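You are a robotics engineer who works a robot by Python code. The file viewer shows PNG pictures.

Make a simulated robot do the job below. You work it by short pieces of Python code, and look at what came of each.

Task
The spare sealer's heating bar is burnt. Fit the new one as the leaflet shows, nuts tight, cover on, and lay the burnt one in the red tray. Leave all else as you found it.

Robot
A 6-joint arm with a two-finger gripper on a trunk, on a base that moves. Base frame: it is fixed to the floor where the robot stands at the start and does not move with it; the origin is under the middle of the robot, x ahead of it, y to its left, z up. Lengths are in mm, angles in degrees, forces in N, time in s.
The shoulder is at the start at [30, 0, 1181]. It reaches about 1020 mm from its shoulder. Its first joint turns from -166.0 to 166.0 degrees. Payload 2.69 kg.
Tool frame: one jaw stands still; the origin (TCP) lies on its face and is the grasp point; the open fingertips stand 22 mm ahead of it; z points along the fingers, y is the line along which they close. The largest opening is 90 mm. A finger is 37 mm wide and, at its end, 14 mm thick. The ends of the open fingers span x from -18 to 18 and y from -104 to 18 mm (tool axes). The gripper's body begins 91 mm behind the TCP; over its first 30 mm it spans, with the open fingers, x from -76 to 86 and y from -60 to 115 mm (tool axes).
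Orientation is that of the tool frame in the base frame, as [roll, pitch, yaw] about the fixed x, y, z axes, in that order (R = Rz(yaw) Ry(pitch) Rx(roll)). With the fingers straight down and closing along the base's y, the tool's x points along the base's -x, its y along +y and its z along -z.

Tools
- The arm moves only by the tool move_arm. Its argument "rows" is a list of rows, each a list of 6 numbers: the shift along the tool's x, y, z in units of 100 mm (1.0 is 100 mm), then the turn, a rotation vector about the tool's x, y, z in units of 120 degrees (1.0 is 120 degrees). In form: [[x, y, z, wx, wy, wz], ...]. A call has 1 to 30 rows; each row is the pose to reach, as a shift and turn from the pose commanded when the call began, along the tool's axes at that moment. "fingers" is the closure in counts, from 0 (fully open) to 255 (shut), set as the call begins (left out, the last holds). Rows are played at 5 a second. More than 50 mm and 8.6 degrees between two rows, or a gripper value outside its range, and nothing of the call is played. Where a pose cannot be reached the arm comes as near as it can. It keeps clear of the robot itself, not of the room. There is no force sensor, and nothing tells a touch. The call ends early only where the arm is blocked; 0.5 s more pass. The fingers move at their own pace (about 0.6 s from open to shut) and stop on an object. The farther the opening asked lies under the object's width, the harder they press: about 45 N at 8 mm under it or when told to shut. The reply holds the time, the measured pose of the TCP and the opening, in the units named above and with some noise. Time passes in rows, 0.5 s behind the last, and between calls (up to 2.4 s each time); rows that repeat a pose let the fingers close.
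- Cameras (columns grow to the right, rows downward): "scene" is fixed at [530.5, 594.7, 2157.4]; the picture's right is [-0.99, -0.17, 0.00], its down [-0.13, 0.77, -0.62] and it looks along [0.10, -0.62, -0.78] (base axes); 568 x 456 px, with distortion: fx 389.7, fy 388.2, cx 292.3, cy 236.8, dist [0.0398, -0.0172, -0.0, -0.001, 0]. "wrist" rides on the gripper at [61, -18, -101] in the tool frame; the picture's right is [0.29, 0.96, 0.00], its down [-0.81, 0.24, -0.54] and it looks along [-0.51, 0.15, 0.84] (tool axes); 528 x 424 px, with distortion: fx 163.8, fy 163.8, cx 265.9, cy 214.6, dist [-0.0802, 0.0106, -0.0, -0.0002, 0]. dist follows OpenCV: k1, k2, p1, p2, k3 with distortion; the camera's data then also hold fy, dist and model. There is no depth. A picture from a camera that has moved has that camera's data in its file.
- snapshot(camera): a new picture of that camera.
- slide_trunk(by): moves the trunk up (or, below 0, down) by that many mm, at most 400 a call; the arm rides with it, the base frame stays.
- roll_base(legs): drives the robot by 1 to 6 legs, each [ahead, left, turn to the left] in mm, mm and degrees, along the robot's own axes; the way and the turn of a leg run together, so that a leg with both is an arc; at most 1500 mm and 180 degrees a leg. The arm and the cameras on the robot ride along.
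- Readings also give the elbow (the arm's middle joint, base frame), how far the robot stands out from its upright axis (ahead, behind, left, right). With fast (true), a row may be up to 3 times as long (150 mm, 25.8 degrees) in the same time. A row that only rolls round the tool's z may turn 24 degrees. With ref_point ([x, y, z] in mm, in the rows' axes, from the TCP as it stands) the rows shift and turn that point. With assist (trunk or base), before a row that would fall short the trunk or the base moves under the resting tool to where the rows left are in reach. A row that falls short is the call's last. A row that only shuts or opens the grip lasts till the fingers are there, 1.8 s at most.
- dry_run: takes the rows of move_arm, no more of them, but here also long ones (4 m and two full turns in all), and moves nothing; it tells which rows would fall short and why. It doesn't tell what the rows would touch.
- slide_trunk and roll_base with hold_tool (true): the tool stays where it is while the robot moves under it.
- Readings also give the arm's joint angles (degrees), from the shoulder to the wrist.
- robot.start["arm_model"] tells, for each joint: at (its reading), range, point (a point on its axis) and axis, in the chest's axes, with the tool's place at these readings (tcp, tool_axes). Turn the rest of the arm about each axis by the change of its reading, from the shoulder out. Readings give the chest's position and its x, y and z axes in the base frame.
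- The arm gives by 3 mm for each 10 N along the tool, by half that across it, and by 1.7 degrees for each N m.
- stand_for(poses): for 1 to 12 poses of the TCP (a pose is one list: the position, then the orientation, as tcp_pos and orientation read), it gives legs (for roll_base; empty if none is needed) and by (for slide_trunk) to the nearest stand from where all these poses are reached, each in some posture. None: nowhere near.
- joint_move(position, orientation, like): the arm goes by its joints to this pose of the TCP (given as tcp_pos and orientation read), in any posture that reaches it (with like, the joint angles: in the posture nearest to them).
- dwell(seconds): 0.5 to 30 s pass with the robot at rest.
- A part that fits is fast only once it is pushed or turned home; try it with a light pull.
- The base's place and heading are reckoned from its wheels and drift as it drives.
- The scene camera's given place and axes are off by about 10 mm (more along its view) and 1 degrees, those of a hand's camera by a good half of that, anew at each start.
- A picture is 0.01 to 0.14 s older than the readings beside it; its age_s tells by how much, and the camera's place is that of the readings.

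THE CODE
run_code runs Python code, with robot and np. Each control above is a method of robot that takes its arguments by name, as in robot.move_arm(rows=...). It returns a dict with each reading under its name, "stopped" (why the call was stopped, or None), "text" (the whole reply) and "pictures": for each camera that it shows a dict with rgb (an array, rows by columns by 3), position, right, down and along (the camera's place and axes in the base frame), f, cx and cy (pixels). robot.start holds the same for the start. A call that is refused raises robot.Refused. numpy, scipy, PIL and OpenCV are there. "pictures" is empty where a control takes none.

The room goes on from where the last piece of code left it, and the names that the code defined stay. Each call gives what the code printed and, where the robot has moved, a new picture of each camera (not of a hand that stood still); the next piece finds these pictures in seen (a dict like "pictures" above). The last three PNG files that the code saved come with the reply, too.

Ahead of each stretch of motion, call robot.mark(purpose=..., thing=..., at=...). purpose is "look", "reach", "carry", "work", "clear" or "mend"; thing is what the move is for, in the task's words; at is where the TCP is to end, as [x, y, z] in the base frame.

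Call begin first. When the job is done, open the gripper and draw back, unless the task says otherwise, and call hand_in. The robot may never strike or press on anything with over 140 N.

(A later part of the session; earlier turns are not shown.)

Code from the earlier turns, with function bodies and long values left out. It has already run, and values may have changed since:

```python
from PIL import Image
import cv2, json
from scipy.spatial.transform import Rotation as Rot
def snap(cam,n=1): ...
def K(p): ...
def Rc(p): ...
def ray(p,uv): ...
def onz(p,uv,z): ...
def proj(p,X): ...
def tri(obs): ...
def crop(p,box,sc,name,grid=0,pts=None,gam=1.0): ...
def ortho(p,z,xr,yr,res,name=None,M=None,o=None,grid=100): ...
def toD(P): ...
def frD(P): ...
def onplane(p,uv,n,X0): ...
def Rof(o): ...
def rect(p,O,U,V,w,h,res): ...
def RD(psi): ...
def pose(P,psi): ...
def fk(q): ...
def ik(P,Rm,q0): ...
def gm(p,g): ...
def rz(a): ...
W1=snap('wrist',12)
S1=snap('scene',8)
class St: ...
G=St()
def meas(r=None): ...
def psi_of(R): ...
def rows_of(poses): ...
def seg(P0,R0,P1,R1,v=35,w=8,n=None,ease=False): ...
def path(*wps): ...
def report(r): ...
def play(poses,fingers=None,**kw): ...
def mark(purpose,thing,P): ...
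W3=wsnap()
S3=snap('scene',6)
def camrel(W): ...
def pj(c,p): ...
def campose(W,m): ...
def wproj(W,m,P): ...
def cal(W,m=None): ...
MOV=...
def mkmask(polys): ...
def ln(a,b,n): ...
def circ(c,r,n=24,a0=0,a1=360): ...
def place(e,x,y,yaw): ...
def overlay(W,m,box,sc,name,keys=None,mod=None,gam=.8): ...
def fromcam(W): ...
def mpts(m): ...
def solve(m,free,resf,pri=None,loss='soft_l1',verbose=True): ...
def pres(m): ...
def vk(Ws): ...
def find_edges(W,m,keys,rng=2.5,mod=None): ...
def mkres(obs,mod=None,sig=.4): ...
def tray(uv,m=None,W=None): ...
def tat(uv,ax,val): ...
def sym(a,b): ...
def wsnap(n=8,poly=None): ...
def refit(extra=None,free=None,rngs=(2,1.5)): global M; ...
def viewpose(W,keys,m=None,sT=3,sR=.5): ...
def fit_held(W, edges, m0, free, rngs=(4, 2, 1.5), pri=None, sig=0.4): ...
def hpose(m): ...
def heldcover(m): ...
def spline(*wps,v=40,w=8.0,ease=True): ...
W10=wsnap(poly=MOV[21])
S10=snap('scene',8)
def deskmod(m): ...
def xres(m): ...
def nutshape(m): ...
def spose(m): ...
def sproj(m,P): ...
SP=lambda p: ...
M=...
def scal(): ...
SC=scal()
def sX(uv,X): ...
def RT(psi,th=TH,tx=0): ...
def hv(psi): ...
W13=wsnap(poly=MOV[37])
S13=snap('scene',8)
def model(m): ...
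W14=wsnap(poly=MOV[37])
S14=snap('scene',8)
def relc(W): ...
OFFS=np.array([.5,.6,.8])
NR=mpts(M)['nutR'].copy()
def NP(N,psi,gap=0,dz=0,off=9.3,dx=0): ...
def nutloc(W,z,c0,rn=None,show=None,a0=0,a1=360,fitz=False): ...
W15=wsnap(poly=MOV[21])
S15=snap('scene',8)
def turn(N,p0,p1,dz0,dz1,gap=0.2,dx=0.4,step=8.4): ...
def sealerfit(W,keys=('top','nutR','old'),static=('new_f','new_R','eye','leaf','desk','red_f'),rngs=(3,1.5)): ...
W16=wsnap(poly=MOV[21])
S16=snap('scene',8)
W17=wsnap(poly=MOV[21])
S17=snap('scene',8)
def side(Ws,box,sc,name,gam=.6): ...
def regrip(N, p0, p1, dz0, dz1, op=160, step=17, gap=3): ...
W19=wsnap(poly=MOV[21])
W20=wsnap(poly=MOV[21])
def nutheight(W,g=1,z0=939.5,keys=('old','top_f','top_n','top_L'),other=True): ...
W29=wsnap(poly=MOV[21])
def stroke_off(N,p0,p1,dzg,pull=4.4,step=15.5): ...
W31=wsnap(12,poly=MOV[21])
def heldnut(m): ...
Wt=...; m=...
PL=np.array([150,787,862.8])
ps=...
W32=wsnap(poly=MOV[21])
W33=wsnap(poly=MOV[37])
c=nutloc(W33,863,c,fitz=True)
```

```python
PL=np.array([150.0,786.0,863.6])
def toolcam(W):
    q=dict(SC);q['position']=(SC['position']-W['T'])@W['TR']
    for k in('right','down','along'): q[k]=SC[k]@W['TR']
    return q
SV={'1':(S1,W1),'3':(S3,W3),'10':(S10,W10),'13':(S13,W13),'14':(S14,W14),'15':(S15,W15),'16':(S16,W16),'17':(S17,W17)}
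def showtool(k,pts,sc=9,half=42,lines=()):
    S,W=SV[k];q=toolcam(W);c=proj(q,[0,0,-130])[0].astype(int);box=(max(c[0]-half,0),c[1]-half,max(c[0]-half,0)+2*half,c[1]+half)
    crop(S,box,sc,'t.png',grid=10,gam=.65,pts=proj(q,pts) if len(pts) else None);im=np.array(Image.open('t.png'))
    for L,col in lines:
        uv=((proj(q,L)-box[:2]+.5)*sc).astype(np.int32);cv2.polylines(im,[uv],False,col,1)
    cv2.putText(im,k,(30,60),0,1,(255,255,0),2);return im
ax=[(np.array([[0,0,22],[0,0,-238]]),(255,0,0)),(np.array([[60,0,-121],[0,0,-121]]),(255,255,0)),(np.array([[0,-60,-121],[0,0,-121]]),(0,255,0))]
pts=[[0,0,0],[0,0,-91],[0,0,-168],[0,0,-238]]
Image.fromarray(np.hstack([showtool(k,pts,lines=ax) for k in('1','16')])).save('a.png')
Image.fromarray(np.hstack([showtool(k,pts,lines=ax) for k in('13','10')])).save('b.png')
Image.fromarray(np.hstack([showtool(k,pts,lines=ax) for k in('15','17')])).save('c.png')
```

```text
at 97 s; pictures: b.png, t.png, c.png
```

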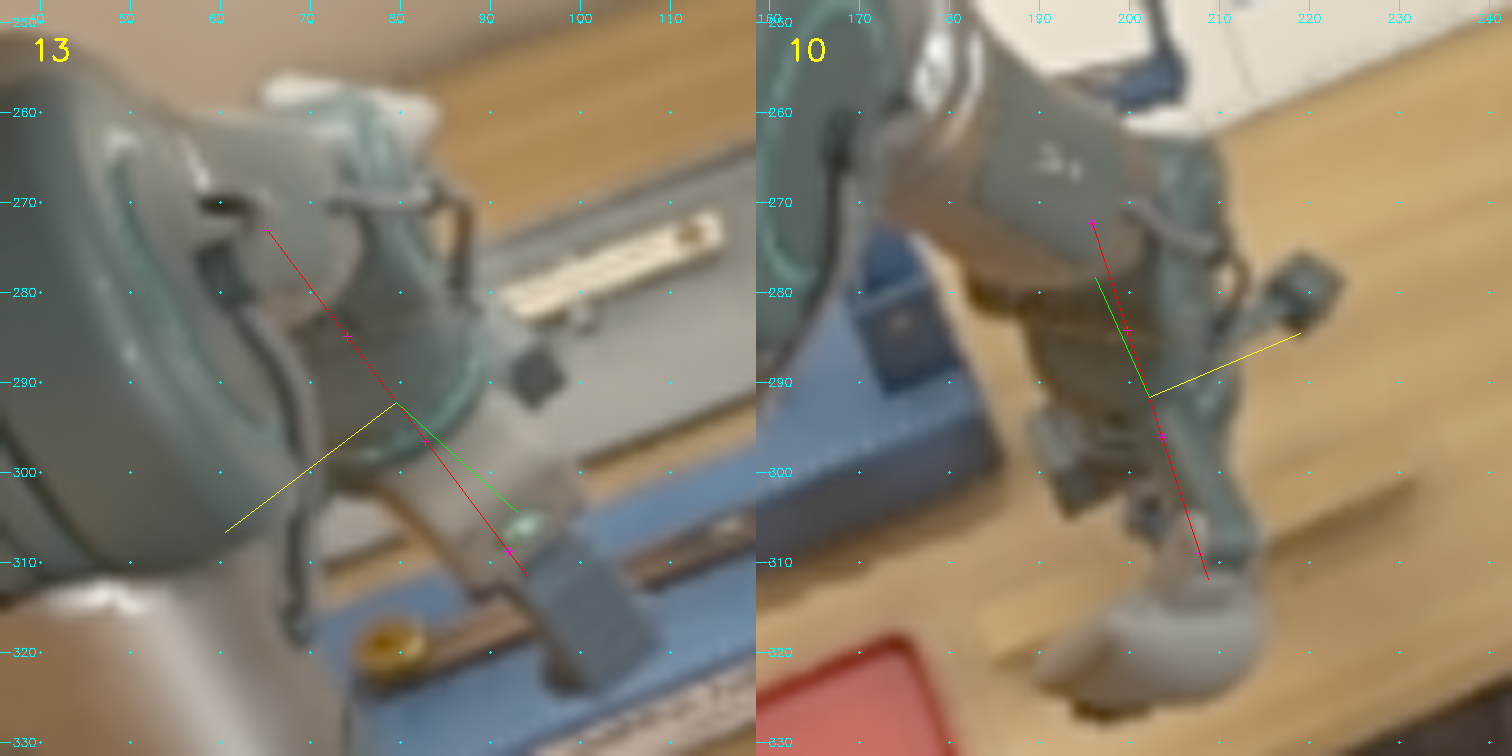

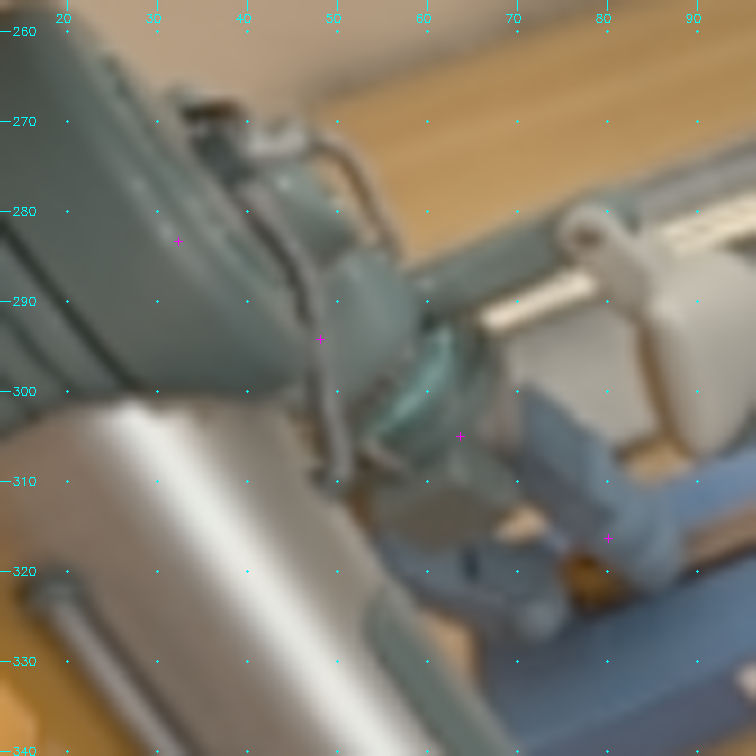

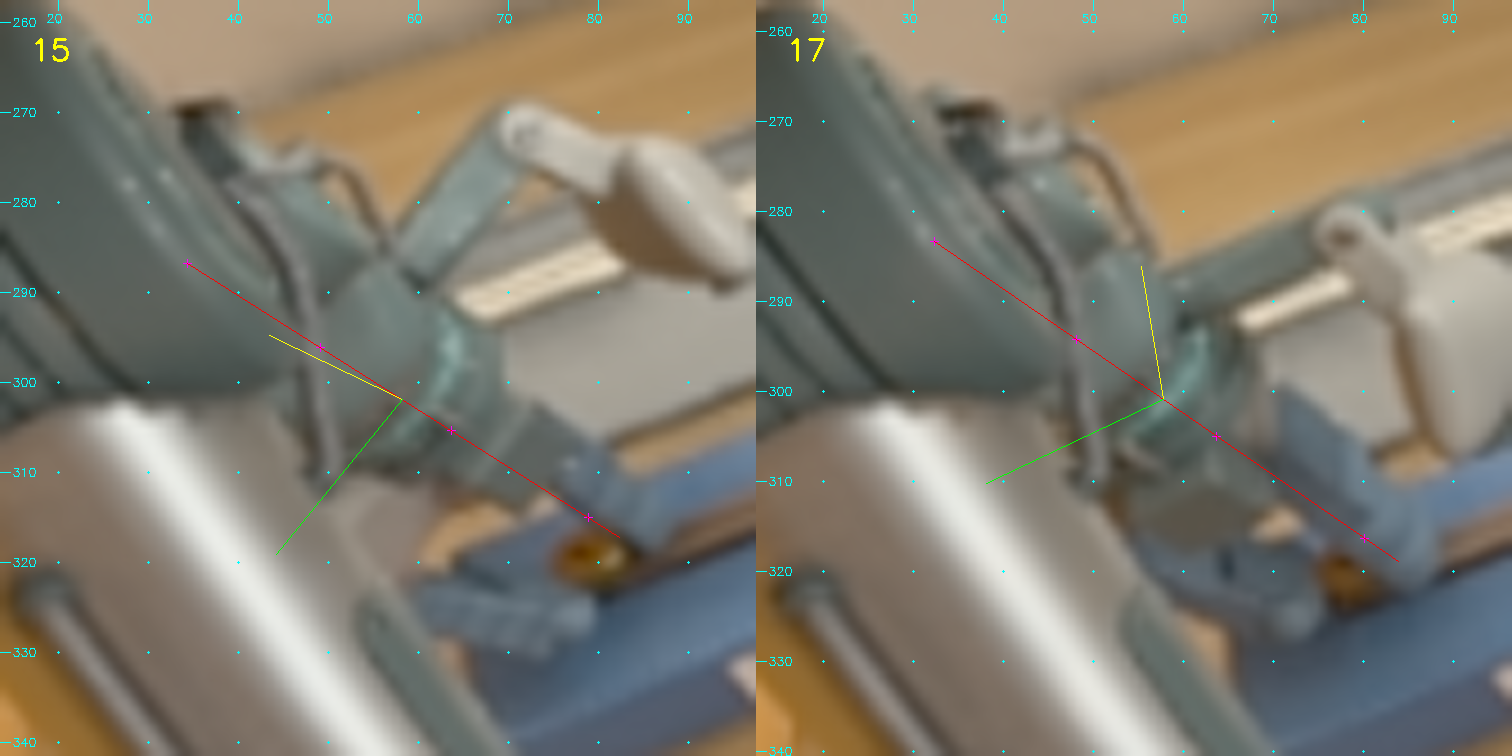

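```python
_crop=crop
def crop(p,box,sc,name,**kw):
    _crop(p,box,sc,'t.bmp' if name=='t.png' else name,**kw)
_open=Image.open
def topen(): return np.array(_open('t.bmp'))
def showtool(k,pts,sc=9,half=42,lines=()):
    S,W=SV[k];q=toolcam(W);c=proj(q,[0,0,-130])[0].astype(int);box=(max(c[0]-half,0),c[1]-half,max(c[0]-half,0)+2*half,c[1]+half)
    crop(S,box,sc,'t.png',grid=10,gam=.65,pts=proj(q,pts) if len(pts) else None);im=topen()
    for L,col in lines:
        uv=((proj(q,L)-box[:2]+.5)*sc).astype(np.int32);cv2.polylines(im,[uv],False,col,1)
    cv2.putText(im,k,(30,60),0,1,(255,255,0),2);return im
def side(Ws,box,sc,name,gam=.6):
    ims=[]
    for W in Ws: crop(W,box,sc,'t.png',gam=gam);ims.append(topen())
    Image.fromarray(np.hstack(ims)).save(name)
TC={k:toolcam(SV[k][1]) for k in SV}
for n,o in [('led',[('1',(77.3,271.5)),('16',(86,298)),('13',(93.7,306))]),('top corner -x',[('1',(72.5,262)),('16',(84.5,290.3))]),('top corner +x',[('1',(72,273)),('16',(83.5,302.5))]),
 ('block',[('13',(95,289)),('10',(193,300)),('17',(63,314))]),('pivot',[('15',(72,272)),('17',(78,283))]),('handle tip',[('15',(97,287)),('17',(91,307)),('10',(190,323))]),('cam',[('10',(219,280)),('3',(124,270))])]:
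    print(n,*tri([(TC[k],uv) for k,uv in o]))
def boxl(x0,x1,y0,y1,z0,z1,col):
    L=[]
    for z in(z0,z1): L.append((np.array([[x0,y0,z],[x1,y0,z],[x1,y1,z],[x0,y1,z],[x0,y0,z]],float),col))
    for x in(x0,x1):
        for y in(y0,y1): L.append((np.array([[x,y,z0],[x,y,z1]],float),col))
    return L
L=boxl(-19,19,-58,0,-125,-85,(0,255,0))+[(circ([0,0,z],r,24)[0][list(range(24))+[0]],(255,255,0)) for z,r in((-140,32),(-238,35))]
Image.fromarray(np.hstack([showtool(k,pts,lines=L) for k in('1','16')])).save('a.png')
Image.fromarray(np.hstack([showtool(k,pts,lines=L) for k in('13','3')])).save('b.png')
```

```text
led [   0.2  -61.3 -114.7] [1.9, 2.7, 0.9]
top corner -x [ -18.   -59.9 -136.1] [0.9, 0.9]
top corner +x [  30.4  -60.5 -145.5] [4.3, 4.3]
block [-36.2  -4.3 -92.5] [2.0, 2.4, 2.8]
pivot [ -12.    89.5 -170.9] [0.5, 0.5]
handle tip [ -73.6   87.9 -114.6] [1.0, 0.8, 0.5]
cam [  68.5  -25.1 -111.6] [1.5, 1.5]
at 97 s; pictures: a.png, b.png
```

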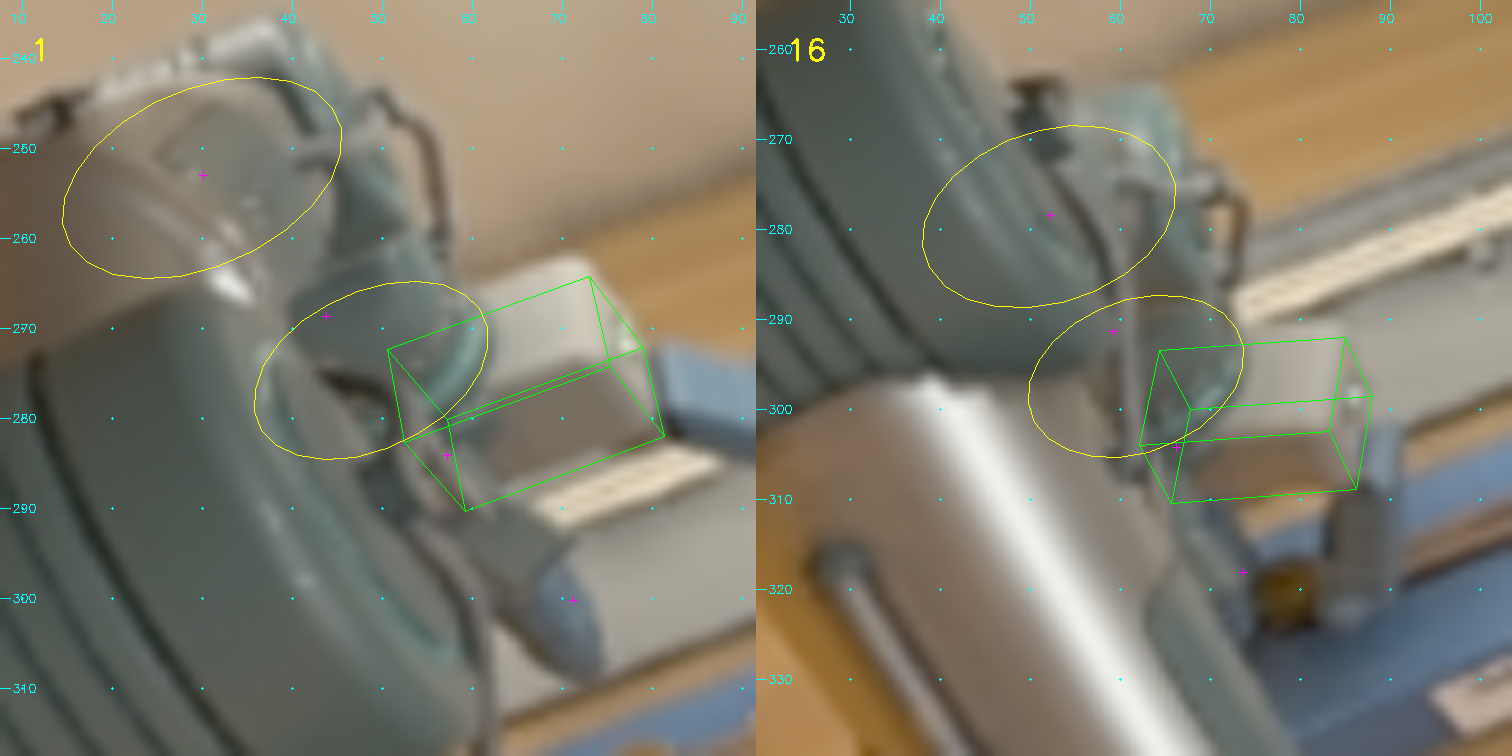

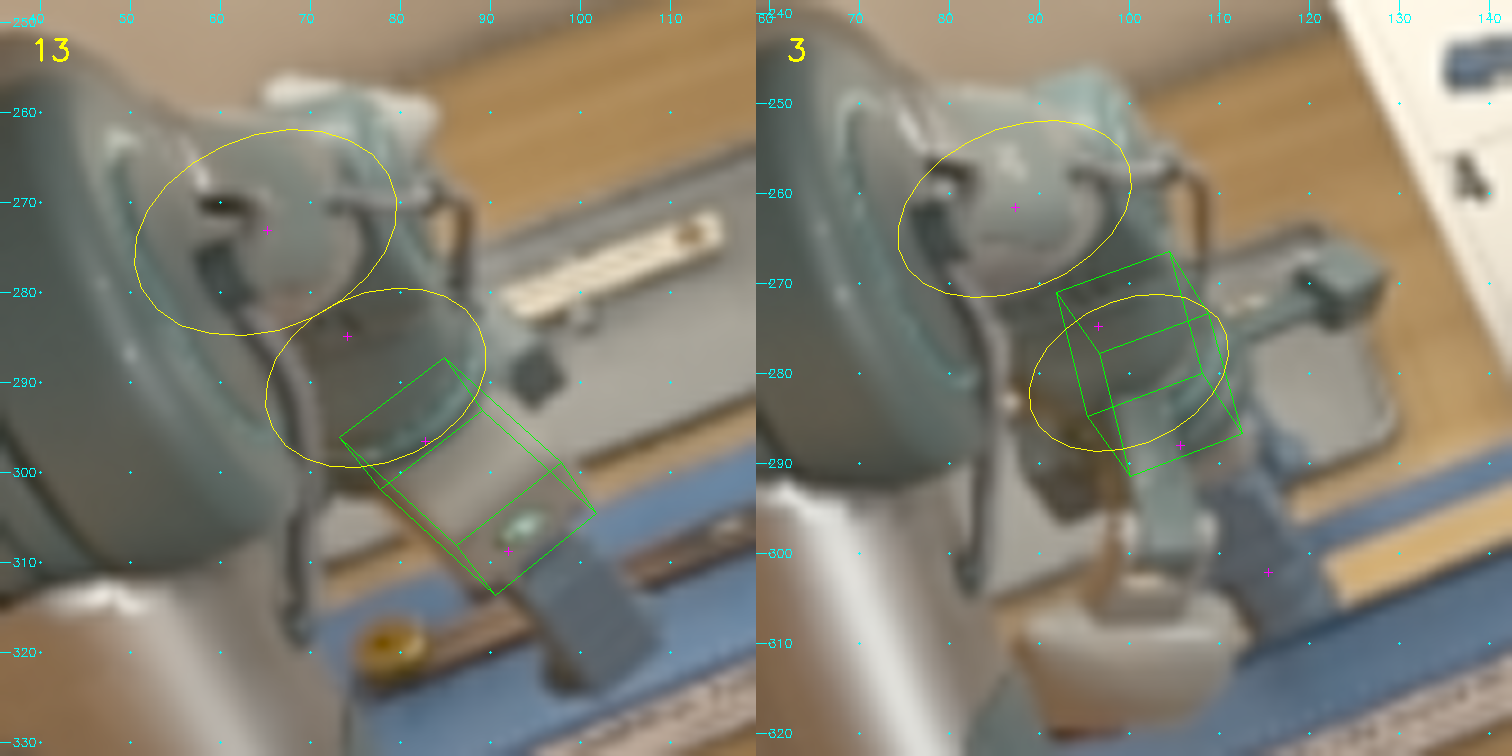

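```python
LV=dict(y0=364.5,z0=969.,phi=10.3,lw=15.,pw=8.,pt=20.5,p0=106.,p1=272.)
def leverboxes(m=None,lv=None):
    m=m or M;lv=lv or LV;f=np.radians(lv['phi']);S=np.eye(3);S[:2,:2]=rz(m['syaw']);o=np.array([m['sx'],m['sy'],0])
    A=np.stack([[1,0,0],[0,np.cos(f),np.sin(f)],[0,-np.sin(f),np.cos(f)]],1);b=np.array([0,lv['y0']-548.75,lv['z0']])
    B=[(o+S@b,S@A,np.array([-lv['lw'],-20,-18]),np.array([lv['lw'],0,360])),(o+S@b,S@A,np.array([-lv['pw'],0,lv['p0']]),np.array([lv['pw'],lv['pt'],lv['p1']]))]
    for x0,x1 in((-22,-18),(18,22)): B.append((o,S,np.array([x0,338-548.75,909]),np.array([x1,368.5-548.75,969.5])))
    return B
def boxpts(B,n=6):
    P=[]
    for o,A,lo,hi in B:
        for i in range(3):
            j,k=[a for a in range(3) if a!=i]
            for u in(lo[j],hi[j]):
                for v in(lo[k],hi[k]):
                    for t in np.linspace(lo[i],hi[i],max(2,int((hi[i]-lo[i])/n))): p=np.zeros(3);p[i],p[j],p[k]=t,u,v;P.append(o+A@p)
    return np.array(P)
LP=boxpts(leverboxes(),8)
crop(W13,(135,260,225,410),9,'a.png',pts=wproj(W13,M,LP),gam=.7)
crop(W29,(400,220,528,350),9,'b.png',pts=wproj(W29,M,LP),gam=.7)
crop(S1,(140,180,200,305),11,'c.png',pts=proj(SC,LP),gam=.7)
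```

```text
at 97 s; pictures: a.png, b.png, c.png
```

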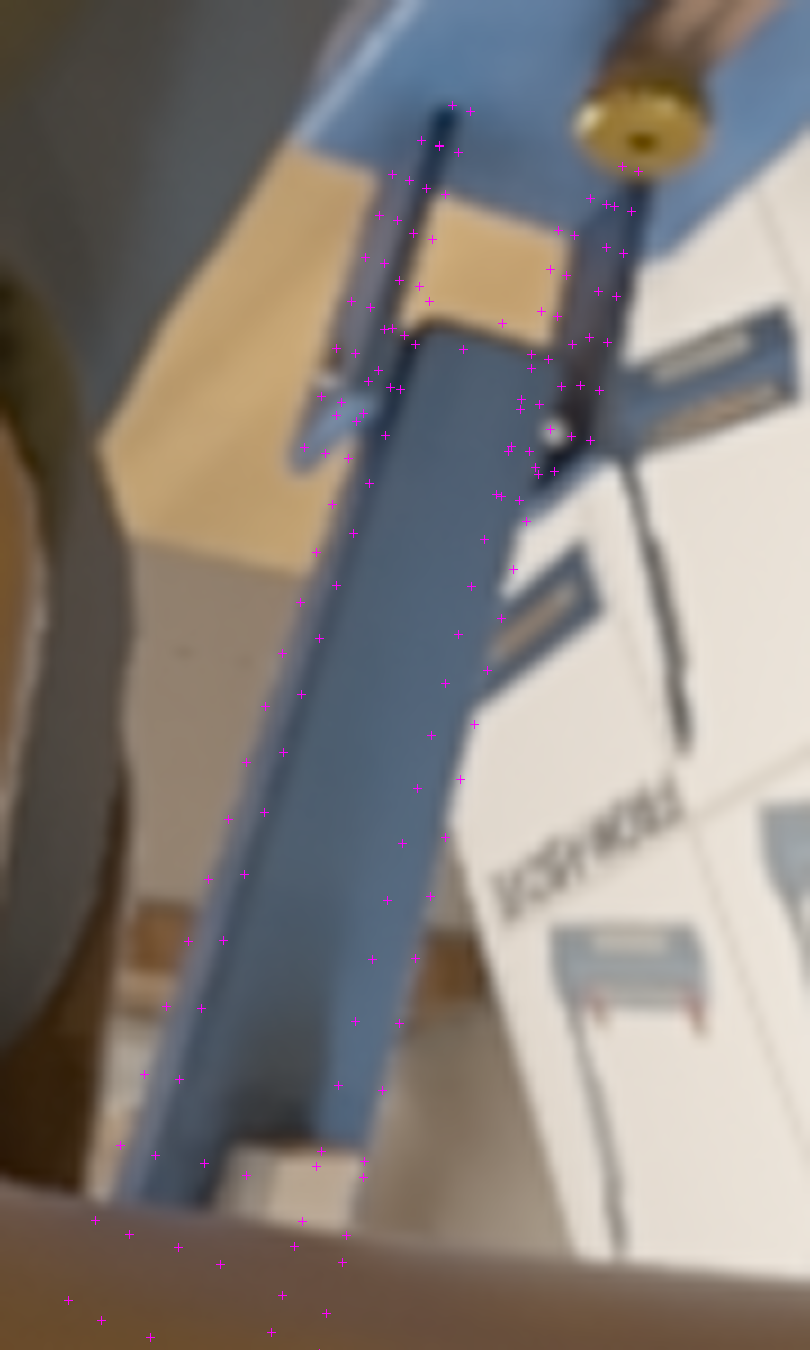

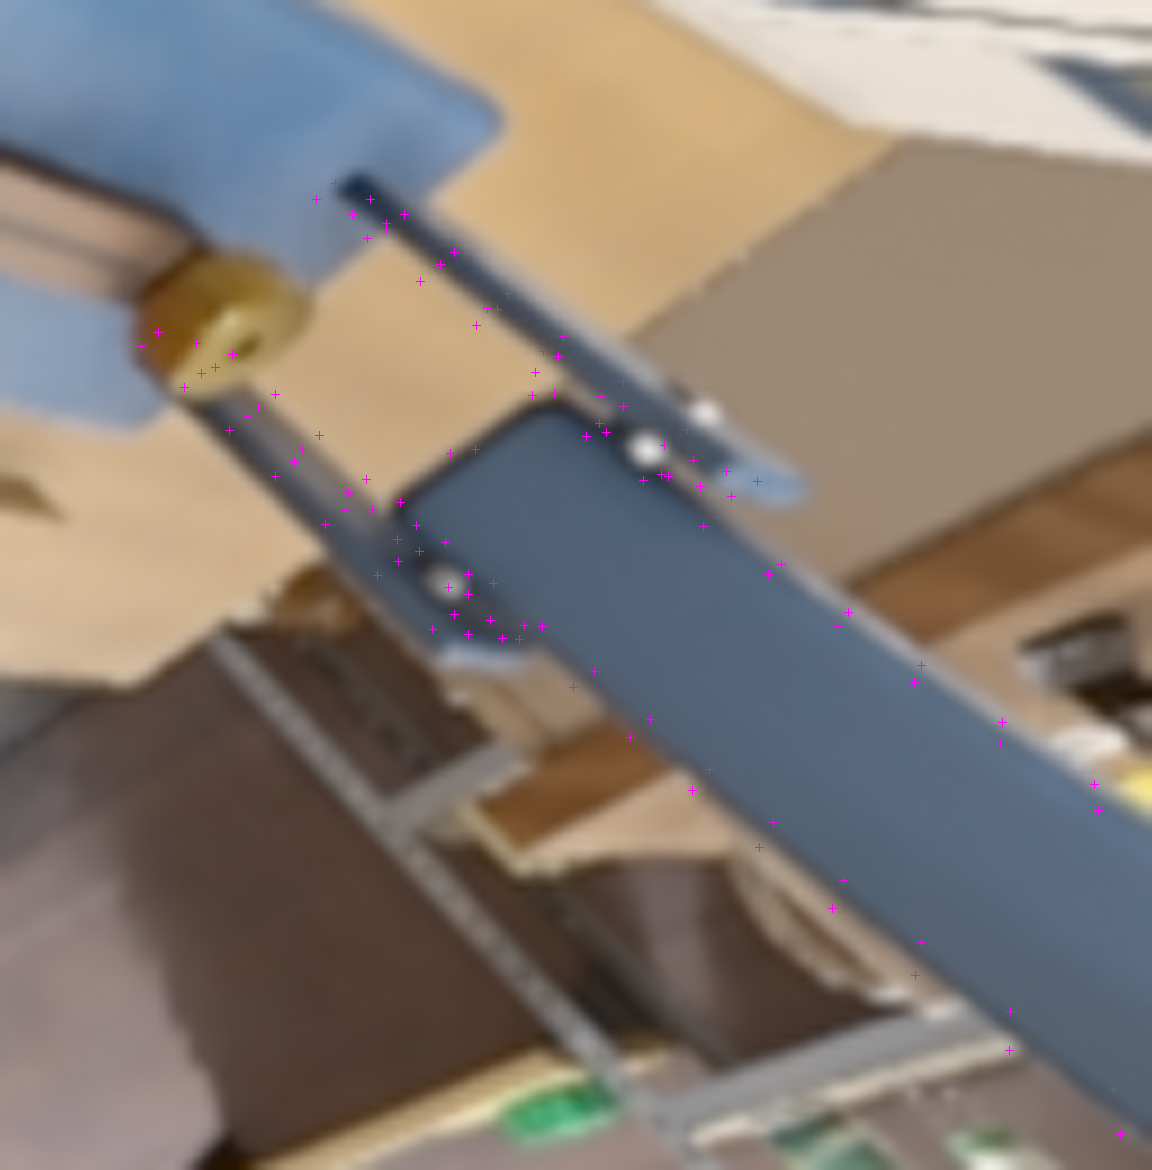

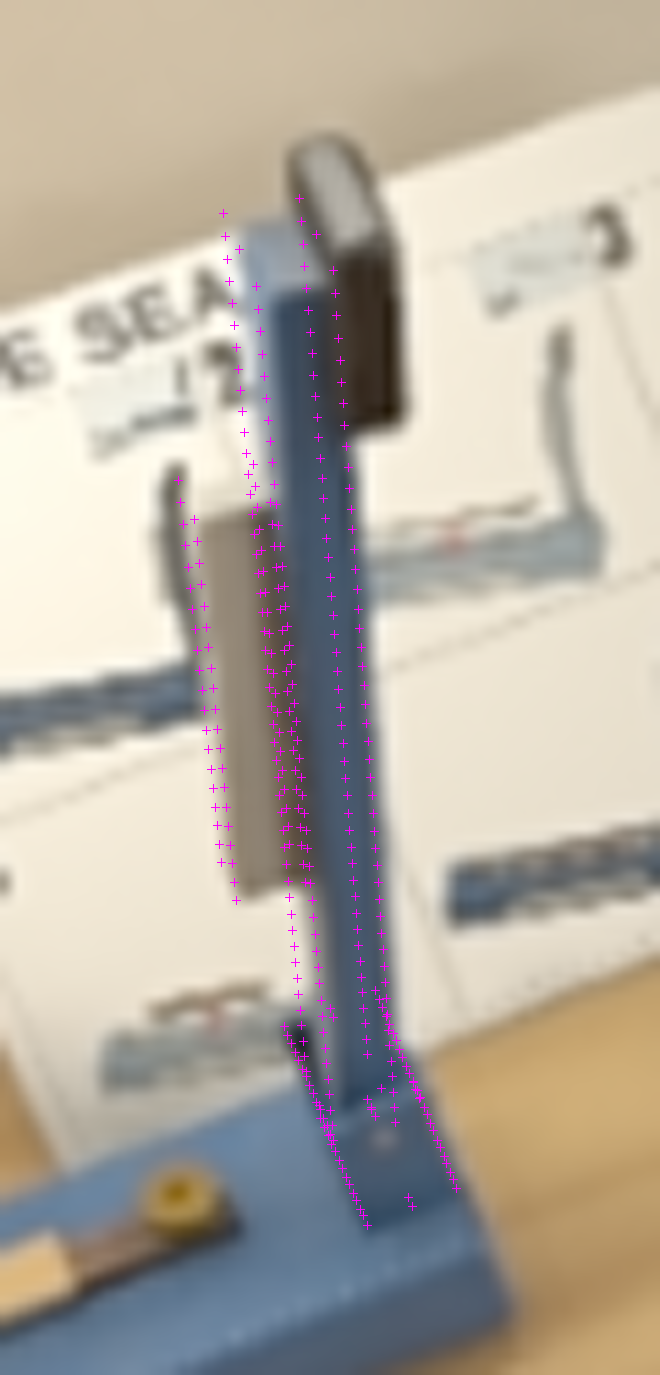

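```python
def boxsurf(lo,hi,n=5):
    g=[np.linspace(lo[i],hi[i],max(2,int((hi[i]-lo[i])/n)+1)) for i in range(3)];P=np.stack(np.meshgrid(*g,indexing='ij'),-1).reshape(-1,3)
    return P[((P==lo)|(P==hi)).any(1)]
def cyl(r,z0,z1): return np.vstack([circ([0,0,z],r,36)[0] for z in np.arange(z0,z1+1,6)])
def movfinger(op):
    a=np.radians((op-45)/95*57.3);P=np.vstack([boxsurf(np.array([-18,-70,-85.]),np.array([18,-45,-50.])),boxsurf(np.array([-18,-66,-50.]),np.array([18,-45,-15.])),boxsurf(np.array([-18,-63,-15.]),np.array([18,-45,17.]))])
    h=np.array([0,-41,-86.]);return (P-h)@Rot.from_euler('x',a).as_matrix().T+h
PARTS=dict(body=boxsurf(np.array([-22,-61,-138.]),np.array([22,25,-88.])),block=boxsurf(np.array([-48,-18,-118.]),np.array([-20,12,-75.])),flange=cyl(34,-185,-130),wrist=cyl(50,-280,-190),
 fixed=boxsurf(np.array([-18,0,-90.]),np.array([18,30,22.])),handle=np.vstack([boxsurf(np.array([-76,78,-150.]),np.array([8,118,-95.])),boxsurf(np.array([-25,20,-185.]),np.array([5,102,-140.]))]),cam=np.vstack([boxsurf(np.array([52,-42,-128.]),np.array([86,-5,-92.])),boxsurf(np.array([25,-28,-145.]),np.array([60,-5,-115.]))]))
def clear(P,R,op=33,m=None):
    out={}
    for k,Q in list(PARTS.items())+[('mov',movfinger(op))]:
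        X=Q@R.T+P;d=1e9
        for o,A,lo,hi in leverboxes(m):
            L=(X-o)@A;q=np.maximum(lo-L,L-hi);dd=np.linalg.norm(np.maximum(q,0),axis=1)+np.minimum(q.max(1),0);d=min(d,dd.min())
        out[k]=round(float(d),1)
    return out
LV['y0']=363;LV['pt']=21.5;LV['p0']=105
for psi in list(range(-45,70,10))+list(range(75,165,10)):
    c=[clear(*NP(NR,psi,g,dz)) for g,dz in((0,0),(0,7),(3,3))];print(psi,{k:min(x[k] for x in c) for k in c[0]})
```

```text
-45 {'body': 25.8, 'block': 26.3, 'flange': 26.9, 'wrist': 28.6, 'fixed': 5.7, 'handle': -9.9, 'cam': 80.0, 'mov': 50.2}
-35 {'body': 25.7, 'block': 20.3, 'flange': 25.7, 'wrist': 26.2, 'fixed': 10.4, 'handle': -5.8, 'cam': 81.3, 'mov': 46.0}
-25 {'body': 26.4, 'block': 14.1, 'flange': 24.2, 'wrist': 23.7, 'fixed': 18.0, 'handle': 8.2, 'cam': 81.8, 'mov': 41.8}
-15 {'body': 28.0, 'block': 8.6, 'flange': 22.7, 'wrist': 20.9, 'fixed': 24.8, 'handle': 24.4, 'cam': 81.3, 'mov': 38.0}
-5 {'body': 30.8, 'block': 7.1, 'flange': 21.2, 'wrist': 18.0, 'fixed': 30.3, 'handle': 29.6, 'cam': 80.1, 'mov': 34.5}
5 {'body': 31.2, 'block': 7.4, 'flange': 19.2, 'wrist': 14.5, 'fixed': 34.0, 'handle': 31.2, 'cam': 78.2, 'mov': 31.0}
15 {'body': 28.4, 'block': 7.8, 'flange': 17.3, 'wrist': 10.8, 'fixed': 35.8, 'handle': 33.4, 'cam': 75.4, 'mov': 25.9}
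25 {'body': 24.1, 'block': 7.8, 'flange': 15.6, 'wrist': 7.3, 'fixed': 37.2, 'handle': 36.6, 'cam': 71.1, 'mov': 19.4}
35 {'body': 18.3, 'block': 8.2, 'flange': 13.6, 'wrist': 4.1, 'fixed': 39.2, 'handle': 40.5, 'cam': 65.4, 'mov': 11.8}
45 {'body': 11.4, 'block': 10.1, 'flange': 11.9, 'wrist': 1.2, 'fixed': 41.7, 'handle': 44.7, 'cam': 58.5, 'mov': 3.4}
55 {'body': 3.6, 'block': 14.8, 'flange': 10.5, 'wrist': -1.1, 'fixed': 44.5, 'handle': 49.2, 'cam': 51.1, 'mov': -0.2}
65 {'body': -3.5, 'block': 19.9, 'flange': 9.5, 'wrist': -3.0, 'fixed': 47.6, 'handle': 53.6, 'cam': 43.4, 'mov': -3.6}
75 {'body': -6.4, 'block': 24.4, 'flange': 8.7, 'wrist': -5.7, 'fixed': 50.8, 'handle': 58.0, 'cam': 35.4, 'mov': -9.4}
85 {'body': -6.7, 'block': 28.0, 'flange': 8.3, 'wrist': -6.4, 'fixed': 54.0, 'handle': 61.1, 'cam': 27.2, 'mov': -8.2}
95 {'body': -7.0, 'block': 32.7, 'flange': 8.3, 'wrist': -4.8, 'fixed': 54.5, 'handle': 61.8, 'cam': 19.1, 'mov': -7.6}
105 {'body': -7.0, 'block': 38.1, 'flange': 8.6, 'wrist': -5.8, 'fixed': 51.3, 'handle': 60.8, 'cam': 11.6, 'mov': -9.4}
115 {'body': -4.9, 'block': 43.8, 'flange': 9.3, 'wrist': -4.6, 'fixed': 48.1, 'handle': 59.5, 'cam': 6.5, 'mov': -5.7}
125 {'body': 1.7, 'block': 49.5, 'flange': 10.4, 'wrist': -2.3, 'fixed': 44.9, 'handle': 58.2, 'cam': 0.9, 'mov': -0.3}
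135 {'body': 9.6, 'block': 55.2, 'flange': 11.8, 'wrist': 0.5, 'fixed': 42.0, 'handle': 56.8, 'cam': -5.7, 'mov': 1.4}
145 {'body': 16.8, 'block': 60.5, 'flange': 13.5, 'wrist': 3.6, 'fixed': 39.5, 'handle': 55.3, 'cam': -10.0, 'mov': 10.1}
155 {'body': 22.9, 'block': 65.6, 'flange': 15.3, 'wrist': 7.1, 'fixed': 37.3, 'handle': 53.8, 'cam': -9.9, 'mov': 18.0}
at 97 s; pictures: none, as the robot has not moved
```

```python
print('heel',[tat(uv,0,x) for uv in [(6,305),(10,296),(26,296)] for x in(14,18)])
print('leaflet top',onplane(SC,(113.5,217.5),np.array([0,1.,0]),np.array([0,463,0])),'bottom',onz(cal(W3),(207.5,56),851))
NR=mpts(M)['nutR'].copy()
mark('reach',"right nut",NP(NR,-28)[0])
ps=spline((NP(PL,235,3,22)[0],RT(235),14),([143,765,960],RT(205)),([160,670,995],RT(135)),([180,545,1000],RT(55)))
print(len(ps),min(min(clear(*p).values()) for p in ps))
r=play(ps,fingers=165)
W34=wsnap(poly=MOV[37]);overlay(W34,M,(0,0,528,424),3,'a.png',keys=['old','nutR','top','new','eye'])
```

```text
heel [array([ 14. , -63.2, -81.8]), array([ 18. , -59.5, -83. ]), array([ 14. , -64.5, -80.2]), array([ 18. , -60.7, -81.5]), array([ 14. , -62.1, -79.7]), array([ 18. , -58.4, -81.1])]
leaflet top [ 454.   463.  1080.8] bottom [270.9 456.1 851. ]
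24 110.8
t 103.0 P [ 181.8  543.5 1000.3] psi 55.1 dP [ 1.8 -1.5  0.3] dR [0.2, 0.11, 0.1] open 32.2 q [7.1, 30.3, 0.0, 112.3, 14.6, 33.8, 16.8] stop None
w34 camT [181.29, 546.02, 1000.19] d [1.29, 1.02, 0.19] dR [0.09, 0.08, 0.16]
at 103 s; pictures: scene, wrist, a.png
```

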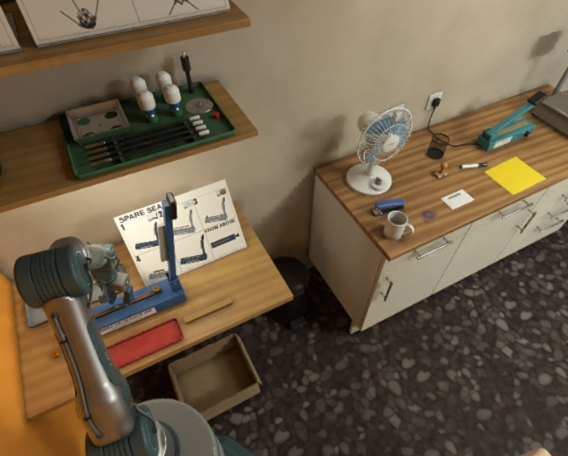

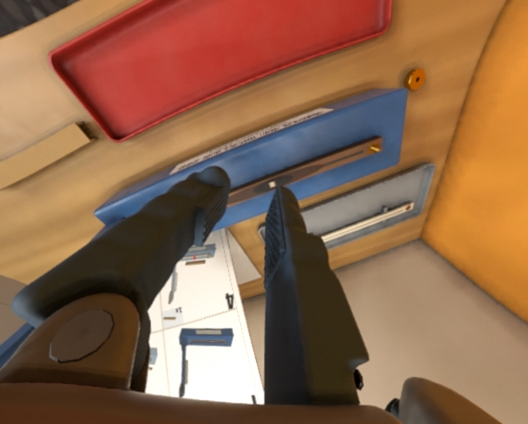

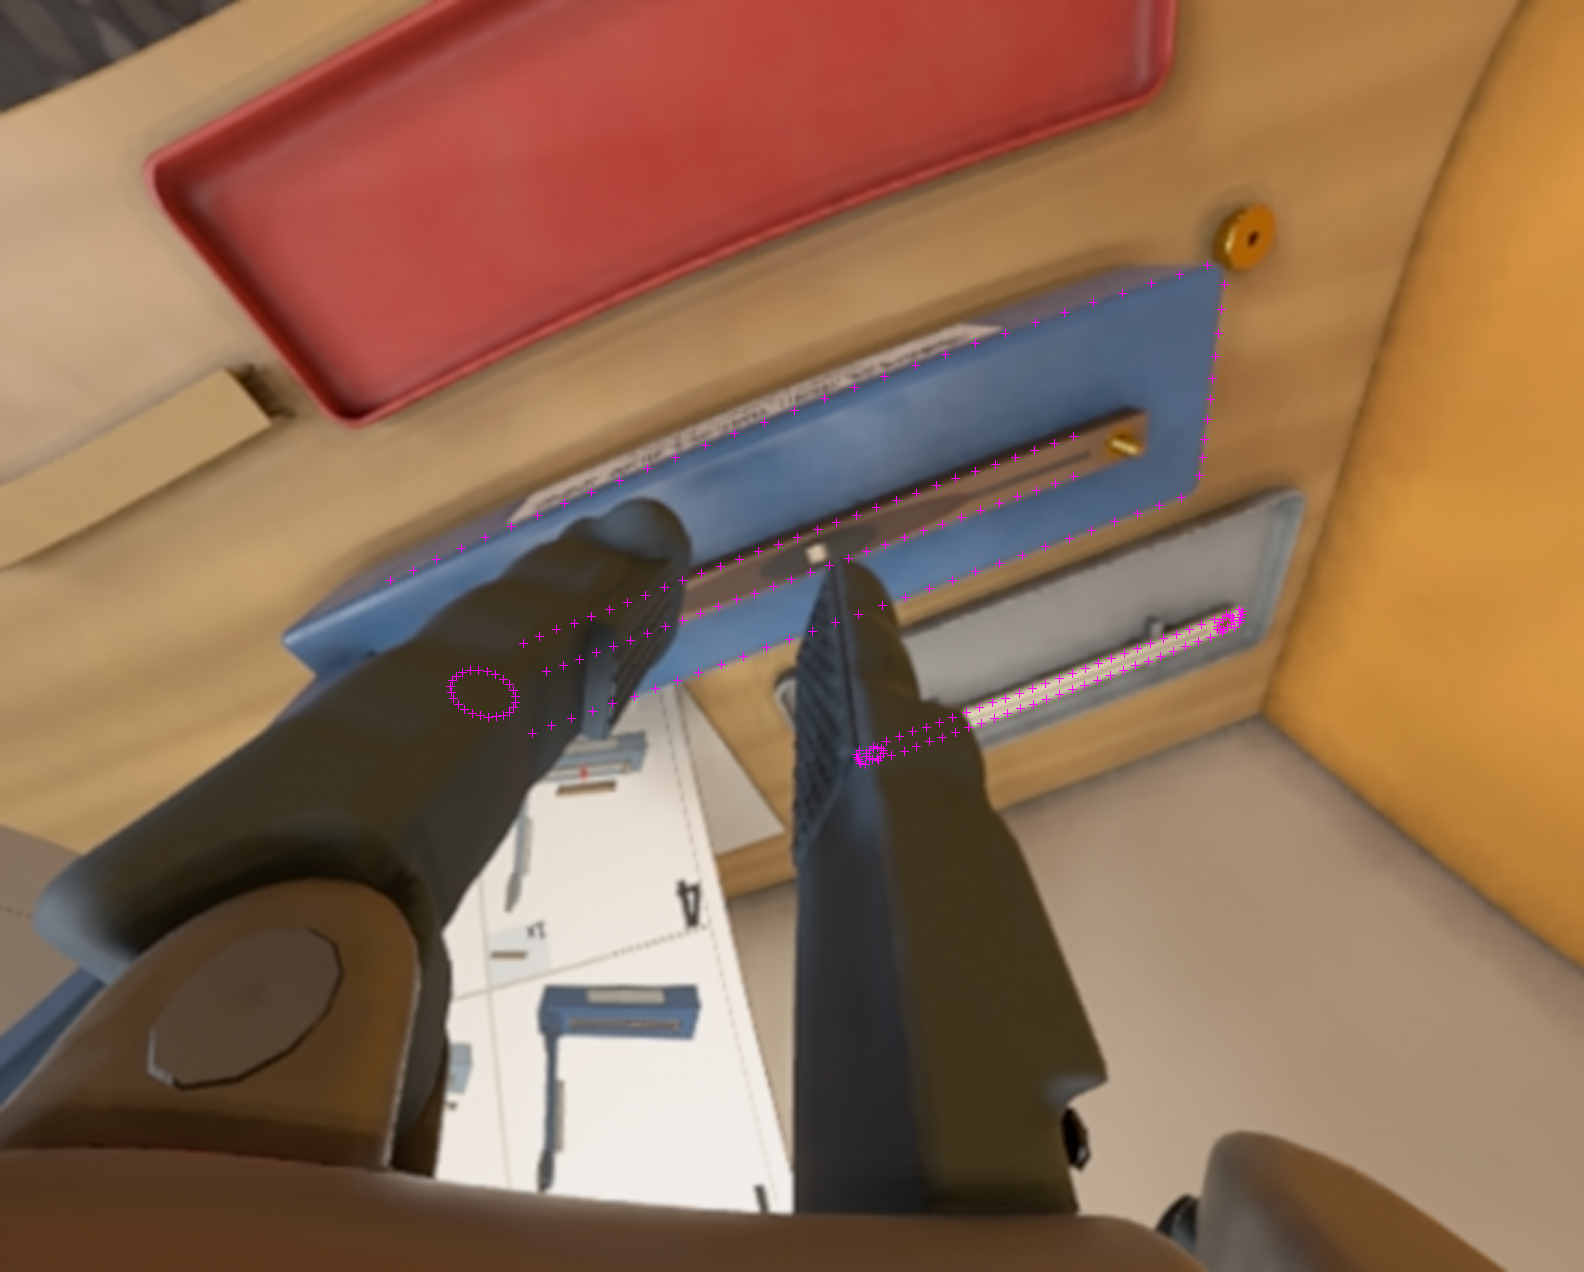

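```python
def movfinger(op):
    a=np.radians((op-45)/95*57.3);P=np.vstack([boxsurf(np.array([-18,-66,-86.]),np.array([18,-45,-15.])),boxsurf(np.array([-18,-63,-15.]),np.array([18,-45,17.]))])
    h=np.array([0,-41,-86.]);return (P-h)@Rot.from_euler('x',a).as_matrix().T+h
ps=spline(([198,470,980],RT(5)),(NP(NR,-22,3,17)[0]+[0,2,0],RT(-22),22))
print(len(ps),[min(clear(*p).values()) for p in ps])
r=play(ps)
MOV[32]=[(210,163),(230,171),(232,195),(226,215),(203,248),(173,277),(146,305),(153,350),(147,400),(0,400),(0,295),(88,240),(140,200),(187,168)]
W35=wsnap(poly=MOV[32]);nutloc(W35,NR[2],NR);sealerfit(W35);crop(W35,(100,100,400,424),4,'a.png',pts=np.vstack([wproj(W35,M,boxpts(leverboxes(),8)),wproj(W35,M,model(M)['nutR'][0])]),gam=.7)
S35=snap('scene',8);crop(S35,(100,215,200,315),12,'b.png',gam=.7,grid=10)
```

```text
10 [108.3, 102.3, 90.8, 79.9, 70.1, 60.8, 49.6, 35.9, 22.4, 10.4]
t 105.6 P [208.3 415.4 964.7] psi -22.2 dP [ 0.8 -1.3  1. ] dR [0.06, -0.13, -0.2] open 32.2 q [16.0, 36.9, 0.0, 107.3, -2.1, 26.7, 99.0] stop None
w35 camT [210.07, 416.69, 964.3] d [2.55, 0.02, 0.64] dR [0.27, -0.14, -0.13]
nut [198.72, 417.63, 938.46] in tool [-3.53, -14.78, 23.79] 42 1.32
sealer [0.25, -0.53, 0.08] view [-1.48, 1.88, 0.07, -0.12, 0.12, -0.05] rms 0.74
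at 106 s; pictures: scene, wrist, a.png, b.png
```

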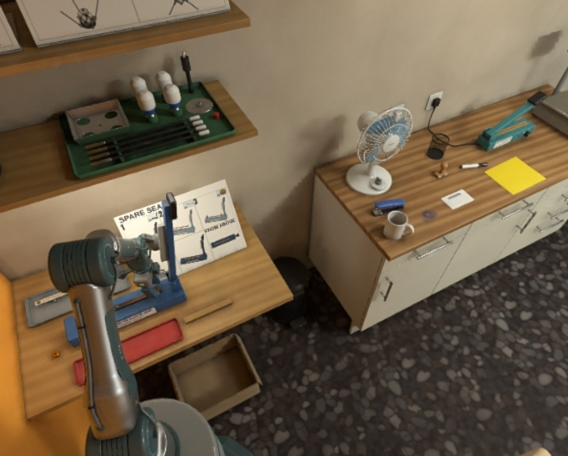

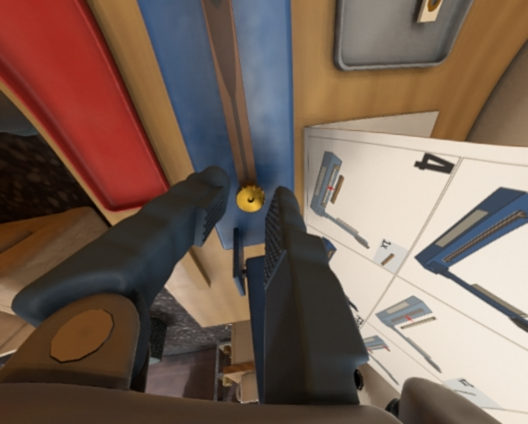

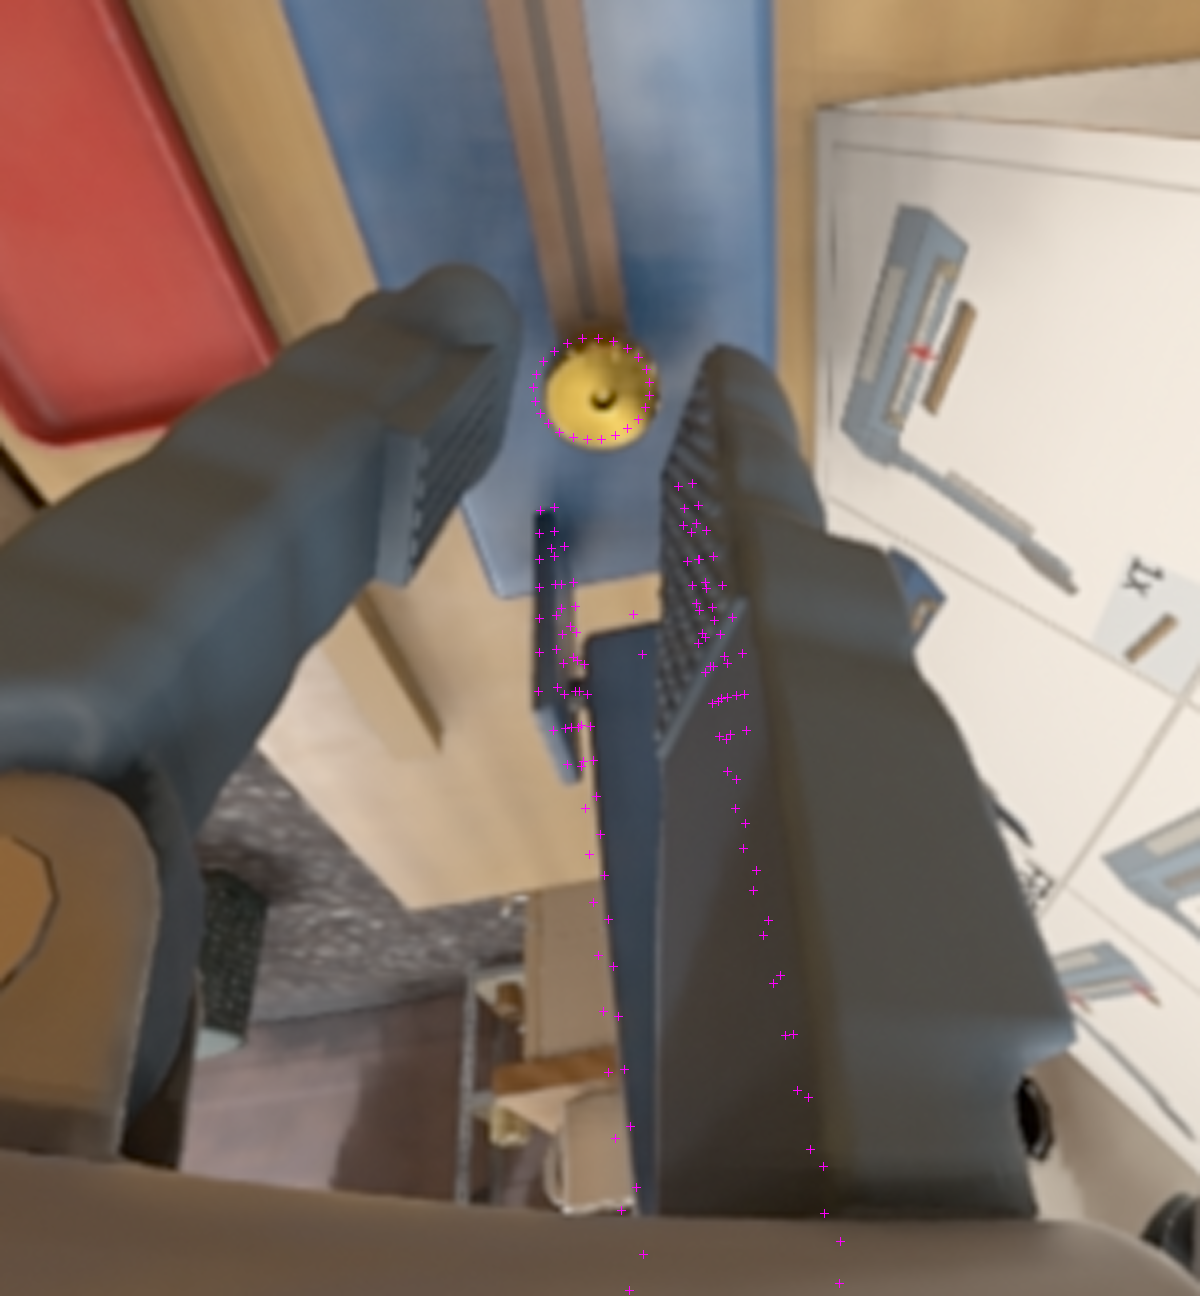

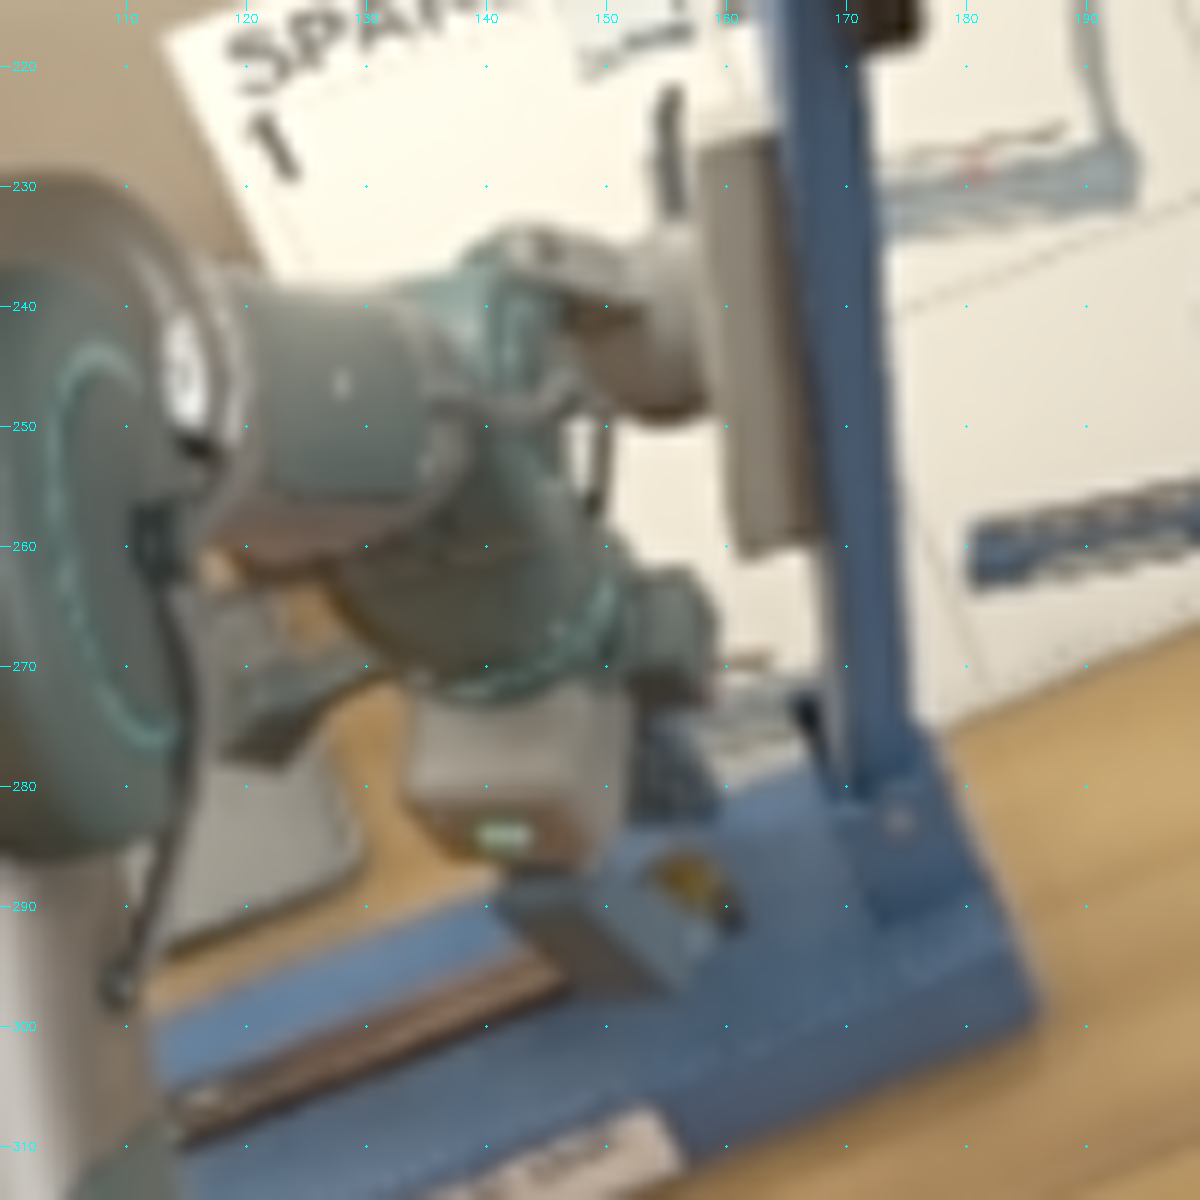

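```python
def holeuv(W,uv0,r=4.5):
    # centre of the dark bore in a bright nut top
    x0,y0=int(round(uv0[0])),int(round(uv0[1]));g=W['rgb'][y0-8:y0+9,x0-8:x0+9,0];Y,X=np.mgrid[y0-8:y0+9,x0-8:x0+9];c=np.array(uv0,float)
    for i in range(4):
        d=np.hypot(X-c[0],Y-c[1]);ring=(d>r)&(d<r+2);A=np.stack([np.ones(ring.sum()),X[ring]-c[0],Y[ring]-c[1]],1);k=np.linalg.lstsq(A,g[ring],rcond=None)[0]
        w=np.clip(k[0]+k[1]*(X-c[0])+k[2]*(Y-c[1])-g,0,None)*(d<=r);w=np.minimum(w,.5*w.max());c=np.array([(w*X).sum(),(w*Y).sum()])/w.sum()
    return c
def cmdnut(W,uv,z):
    # where the nut lies if the hand is taken to be where it was told to be
    o,d=tray(uv);o=G.P+OFFS+G.R@o;d=G.R@d;return o+d*(z-o[2])/d[2]
uv=holeuv(W35,(250.6,199.3));print(uv,cmdnut(W35,uv,938.5),onz(cal(W35),uv,938.5))
NR=np.array([196.7,418.7,938.5])
r=play([NP(NR,-24,2.5,9,dx=.4),NP(NR,-26,2,3,dx=.4),NP(NR,-27,1.2,.6,dx=.4),NP(NR,-27,.2,.3,dx=.4)])
r=play([(G.P,G.R)],fingers=220)
W36=wsnap(poly=MOV[21]);uv=holeuv(W36,(255.5,208));print(uv,cmdnut(W36,uv,938.5),holeuv(W15,(255.5,208)),holeuv(W19,(255.5,208)));sealerfit(W36);side([W15,W36],(222,158,288,238),8,'a.png')
S36=snap('scene',8);crop(S36,(100,215,200,315),12,'b.png',gam=.7,grid=10)
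```

```text
[250.6 199.9] [196.5 417.5 938.5] [198.6 417.2 938.5]
t 106.6 P [205.5 412.4 947.7] psi -27.0 dP [ 0.7 -1.8  0.7] dR [0.31, -0.05, 0.0] open 32.2 q [16.0, 38.5, 0.0, 107.5, -3.8, 25.0, 105.3] stop None
t 107.3 P [205.  412.5 947.7] psi -26.9 dP [ 0.1 -1.6  0.7] dR [0.27, 0.09, 0.1] open 21.2 q [16.1, 38.5, 0.0, 107.6, -3.8, 25.1, 105.1] stop None
w36 camT [205.34, 414.4, 946.63] d [0.5, 0.26, -0.37] dR [0.3, 0.13, 0.04]
[255.7 207.9] [197.1 418.1 938.5] [255.  208.3] [255.8 208. ]
sealer [0.68, -0.52, -0.16] view [-0.04, 1.33, 0.95, -0.05, 0.09, 0.02] rms 0.56
at 107 s; pictures: scene, wrist, a.png, b.png
```

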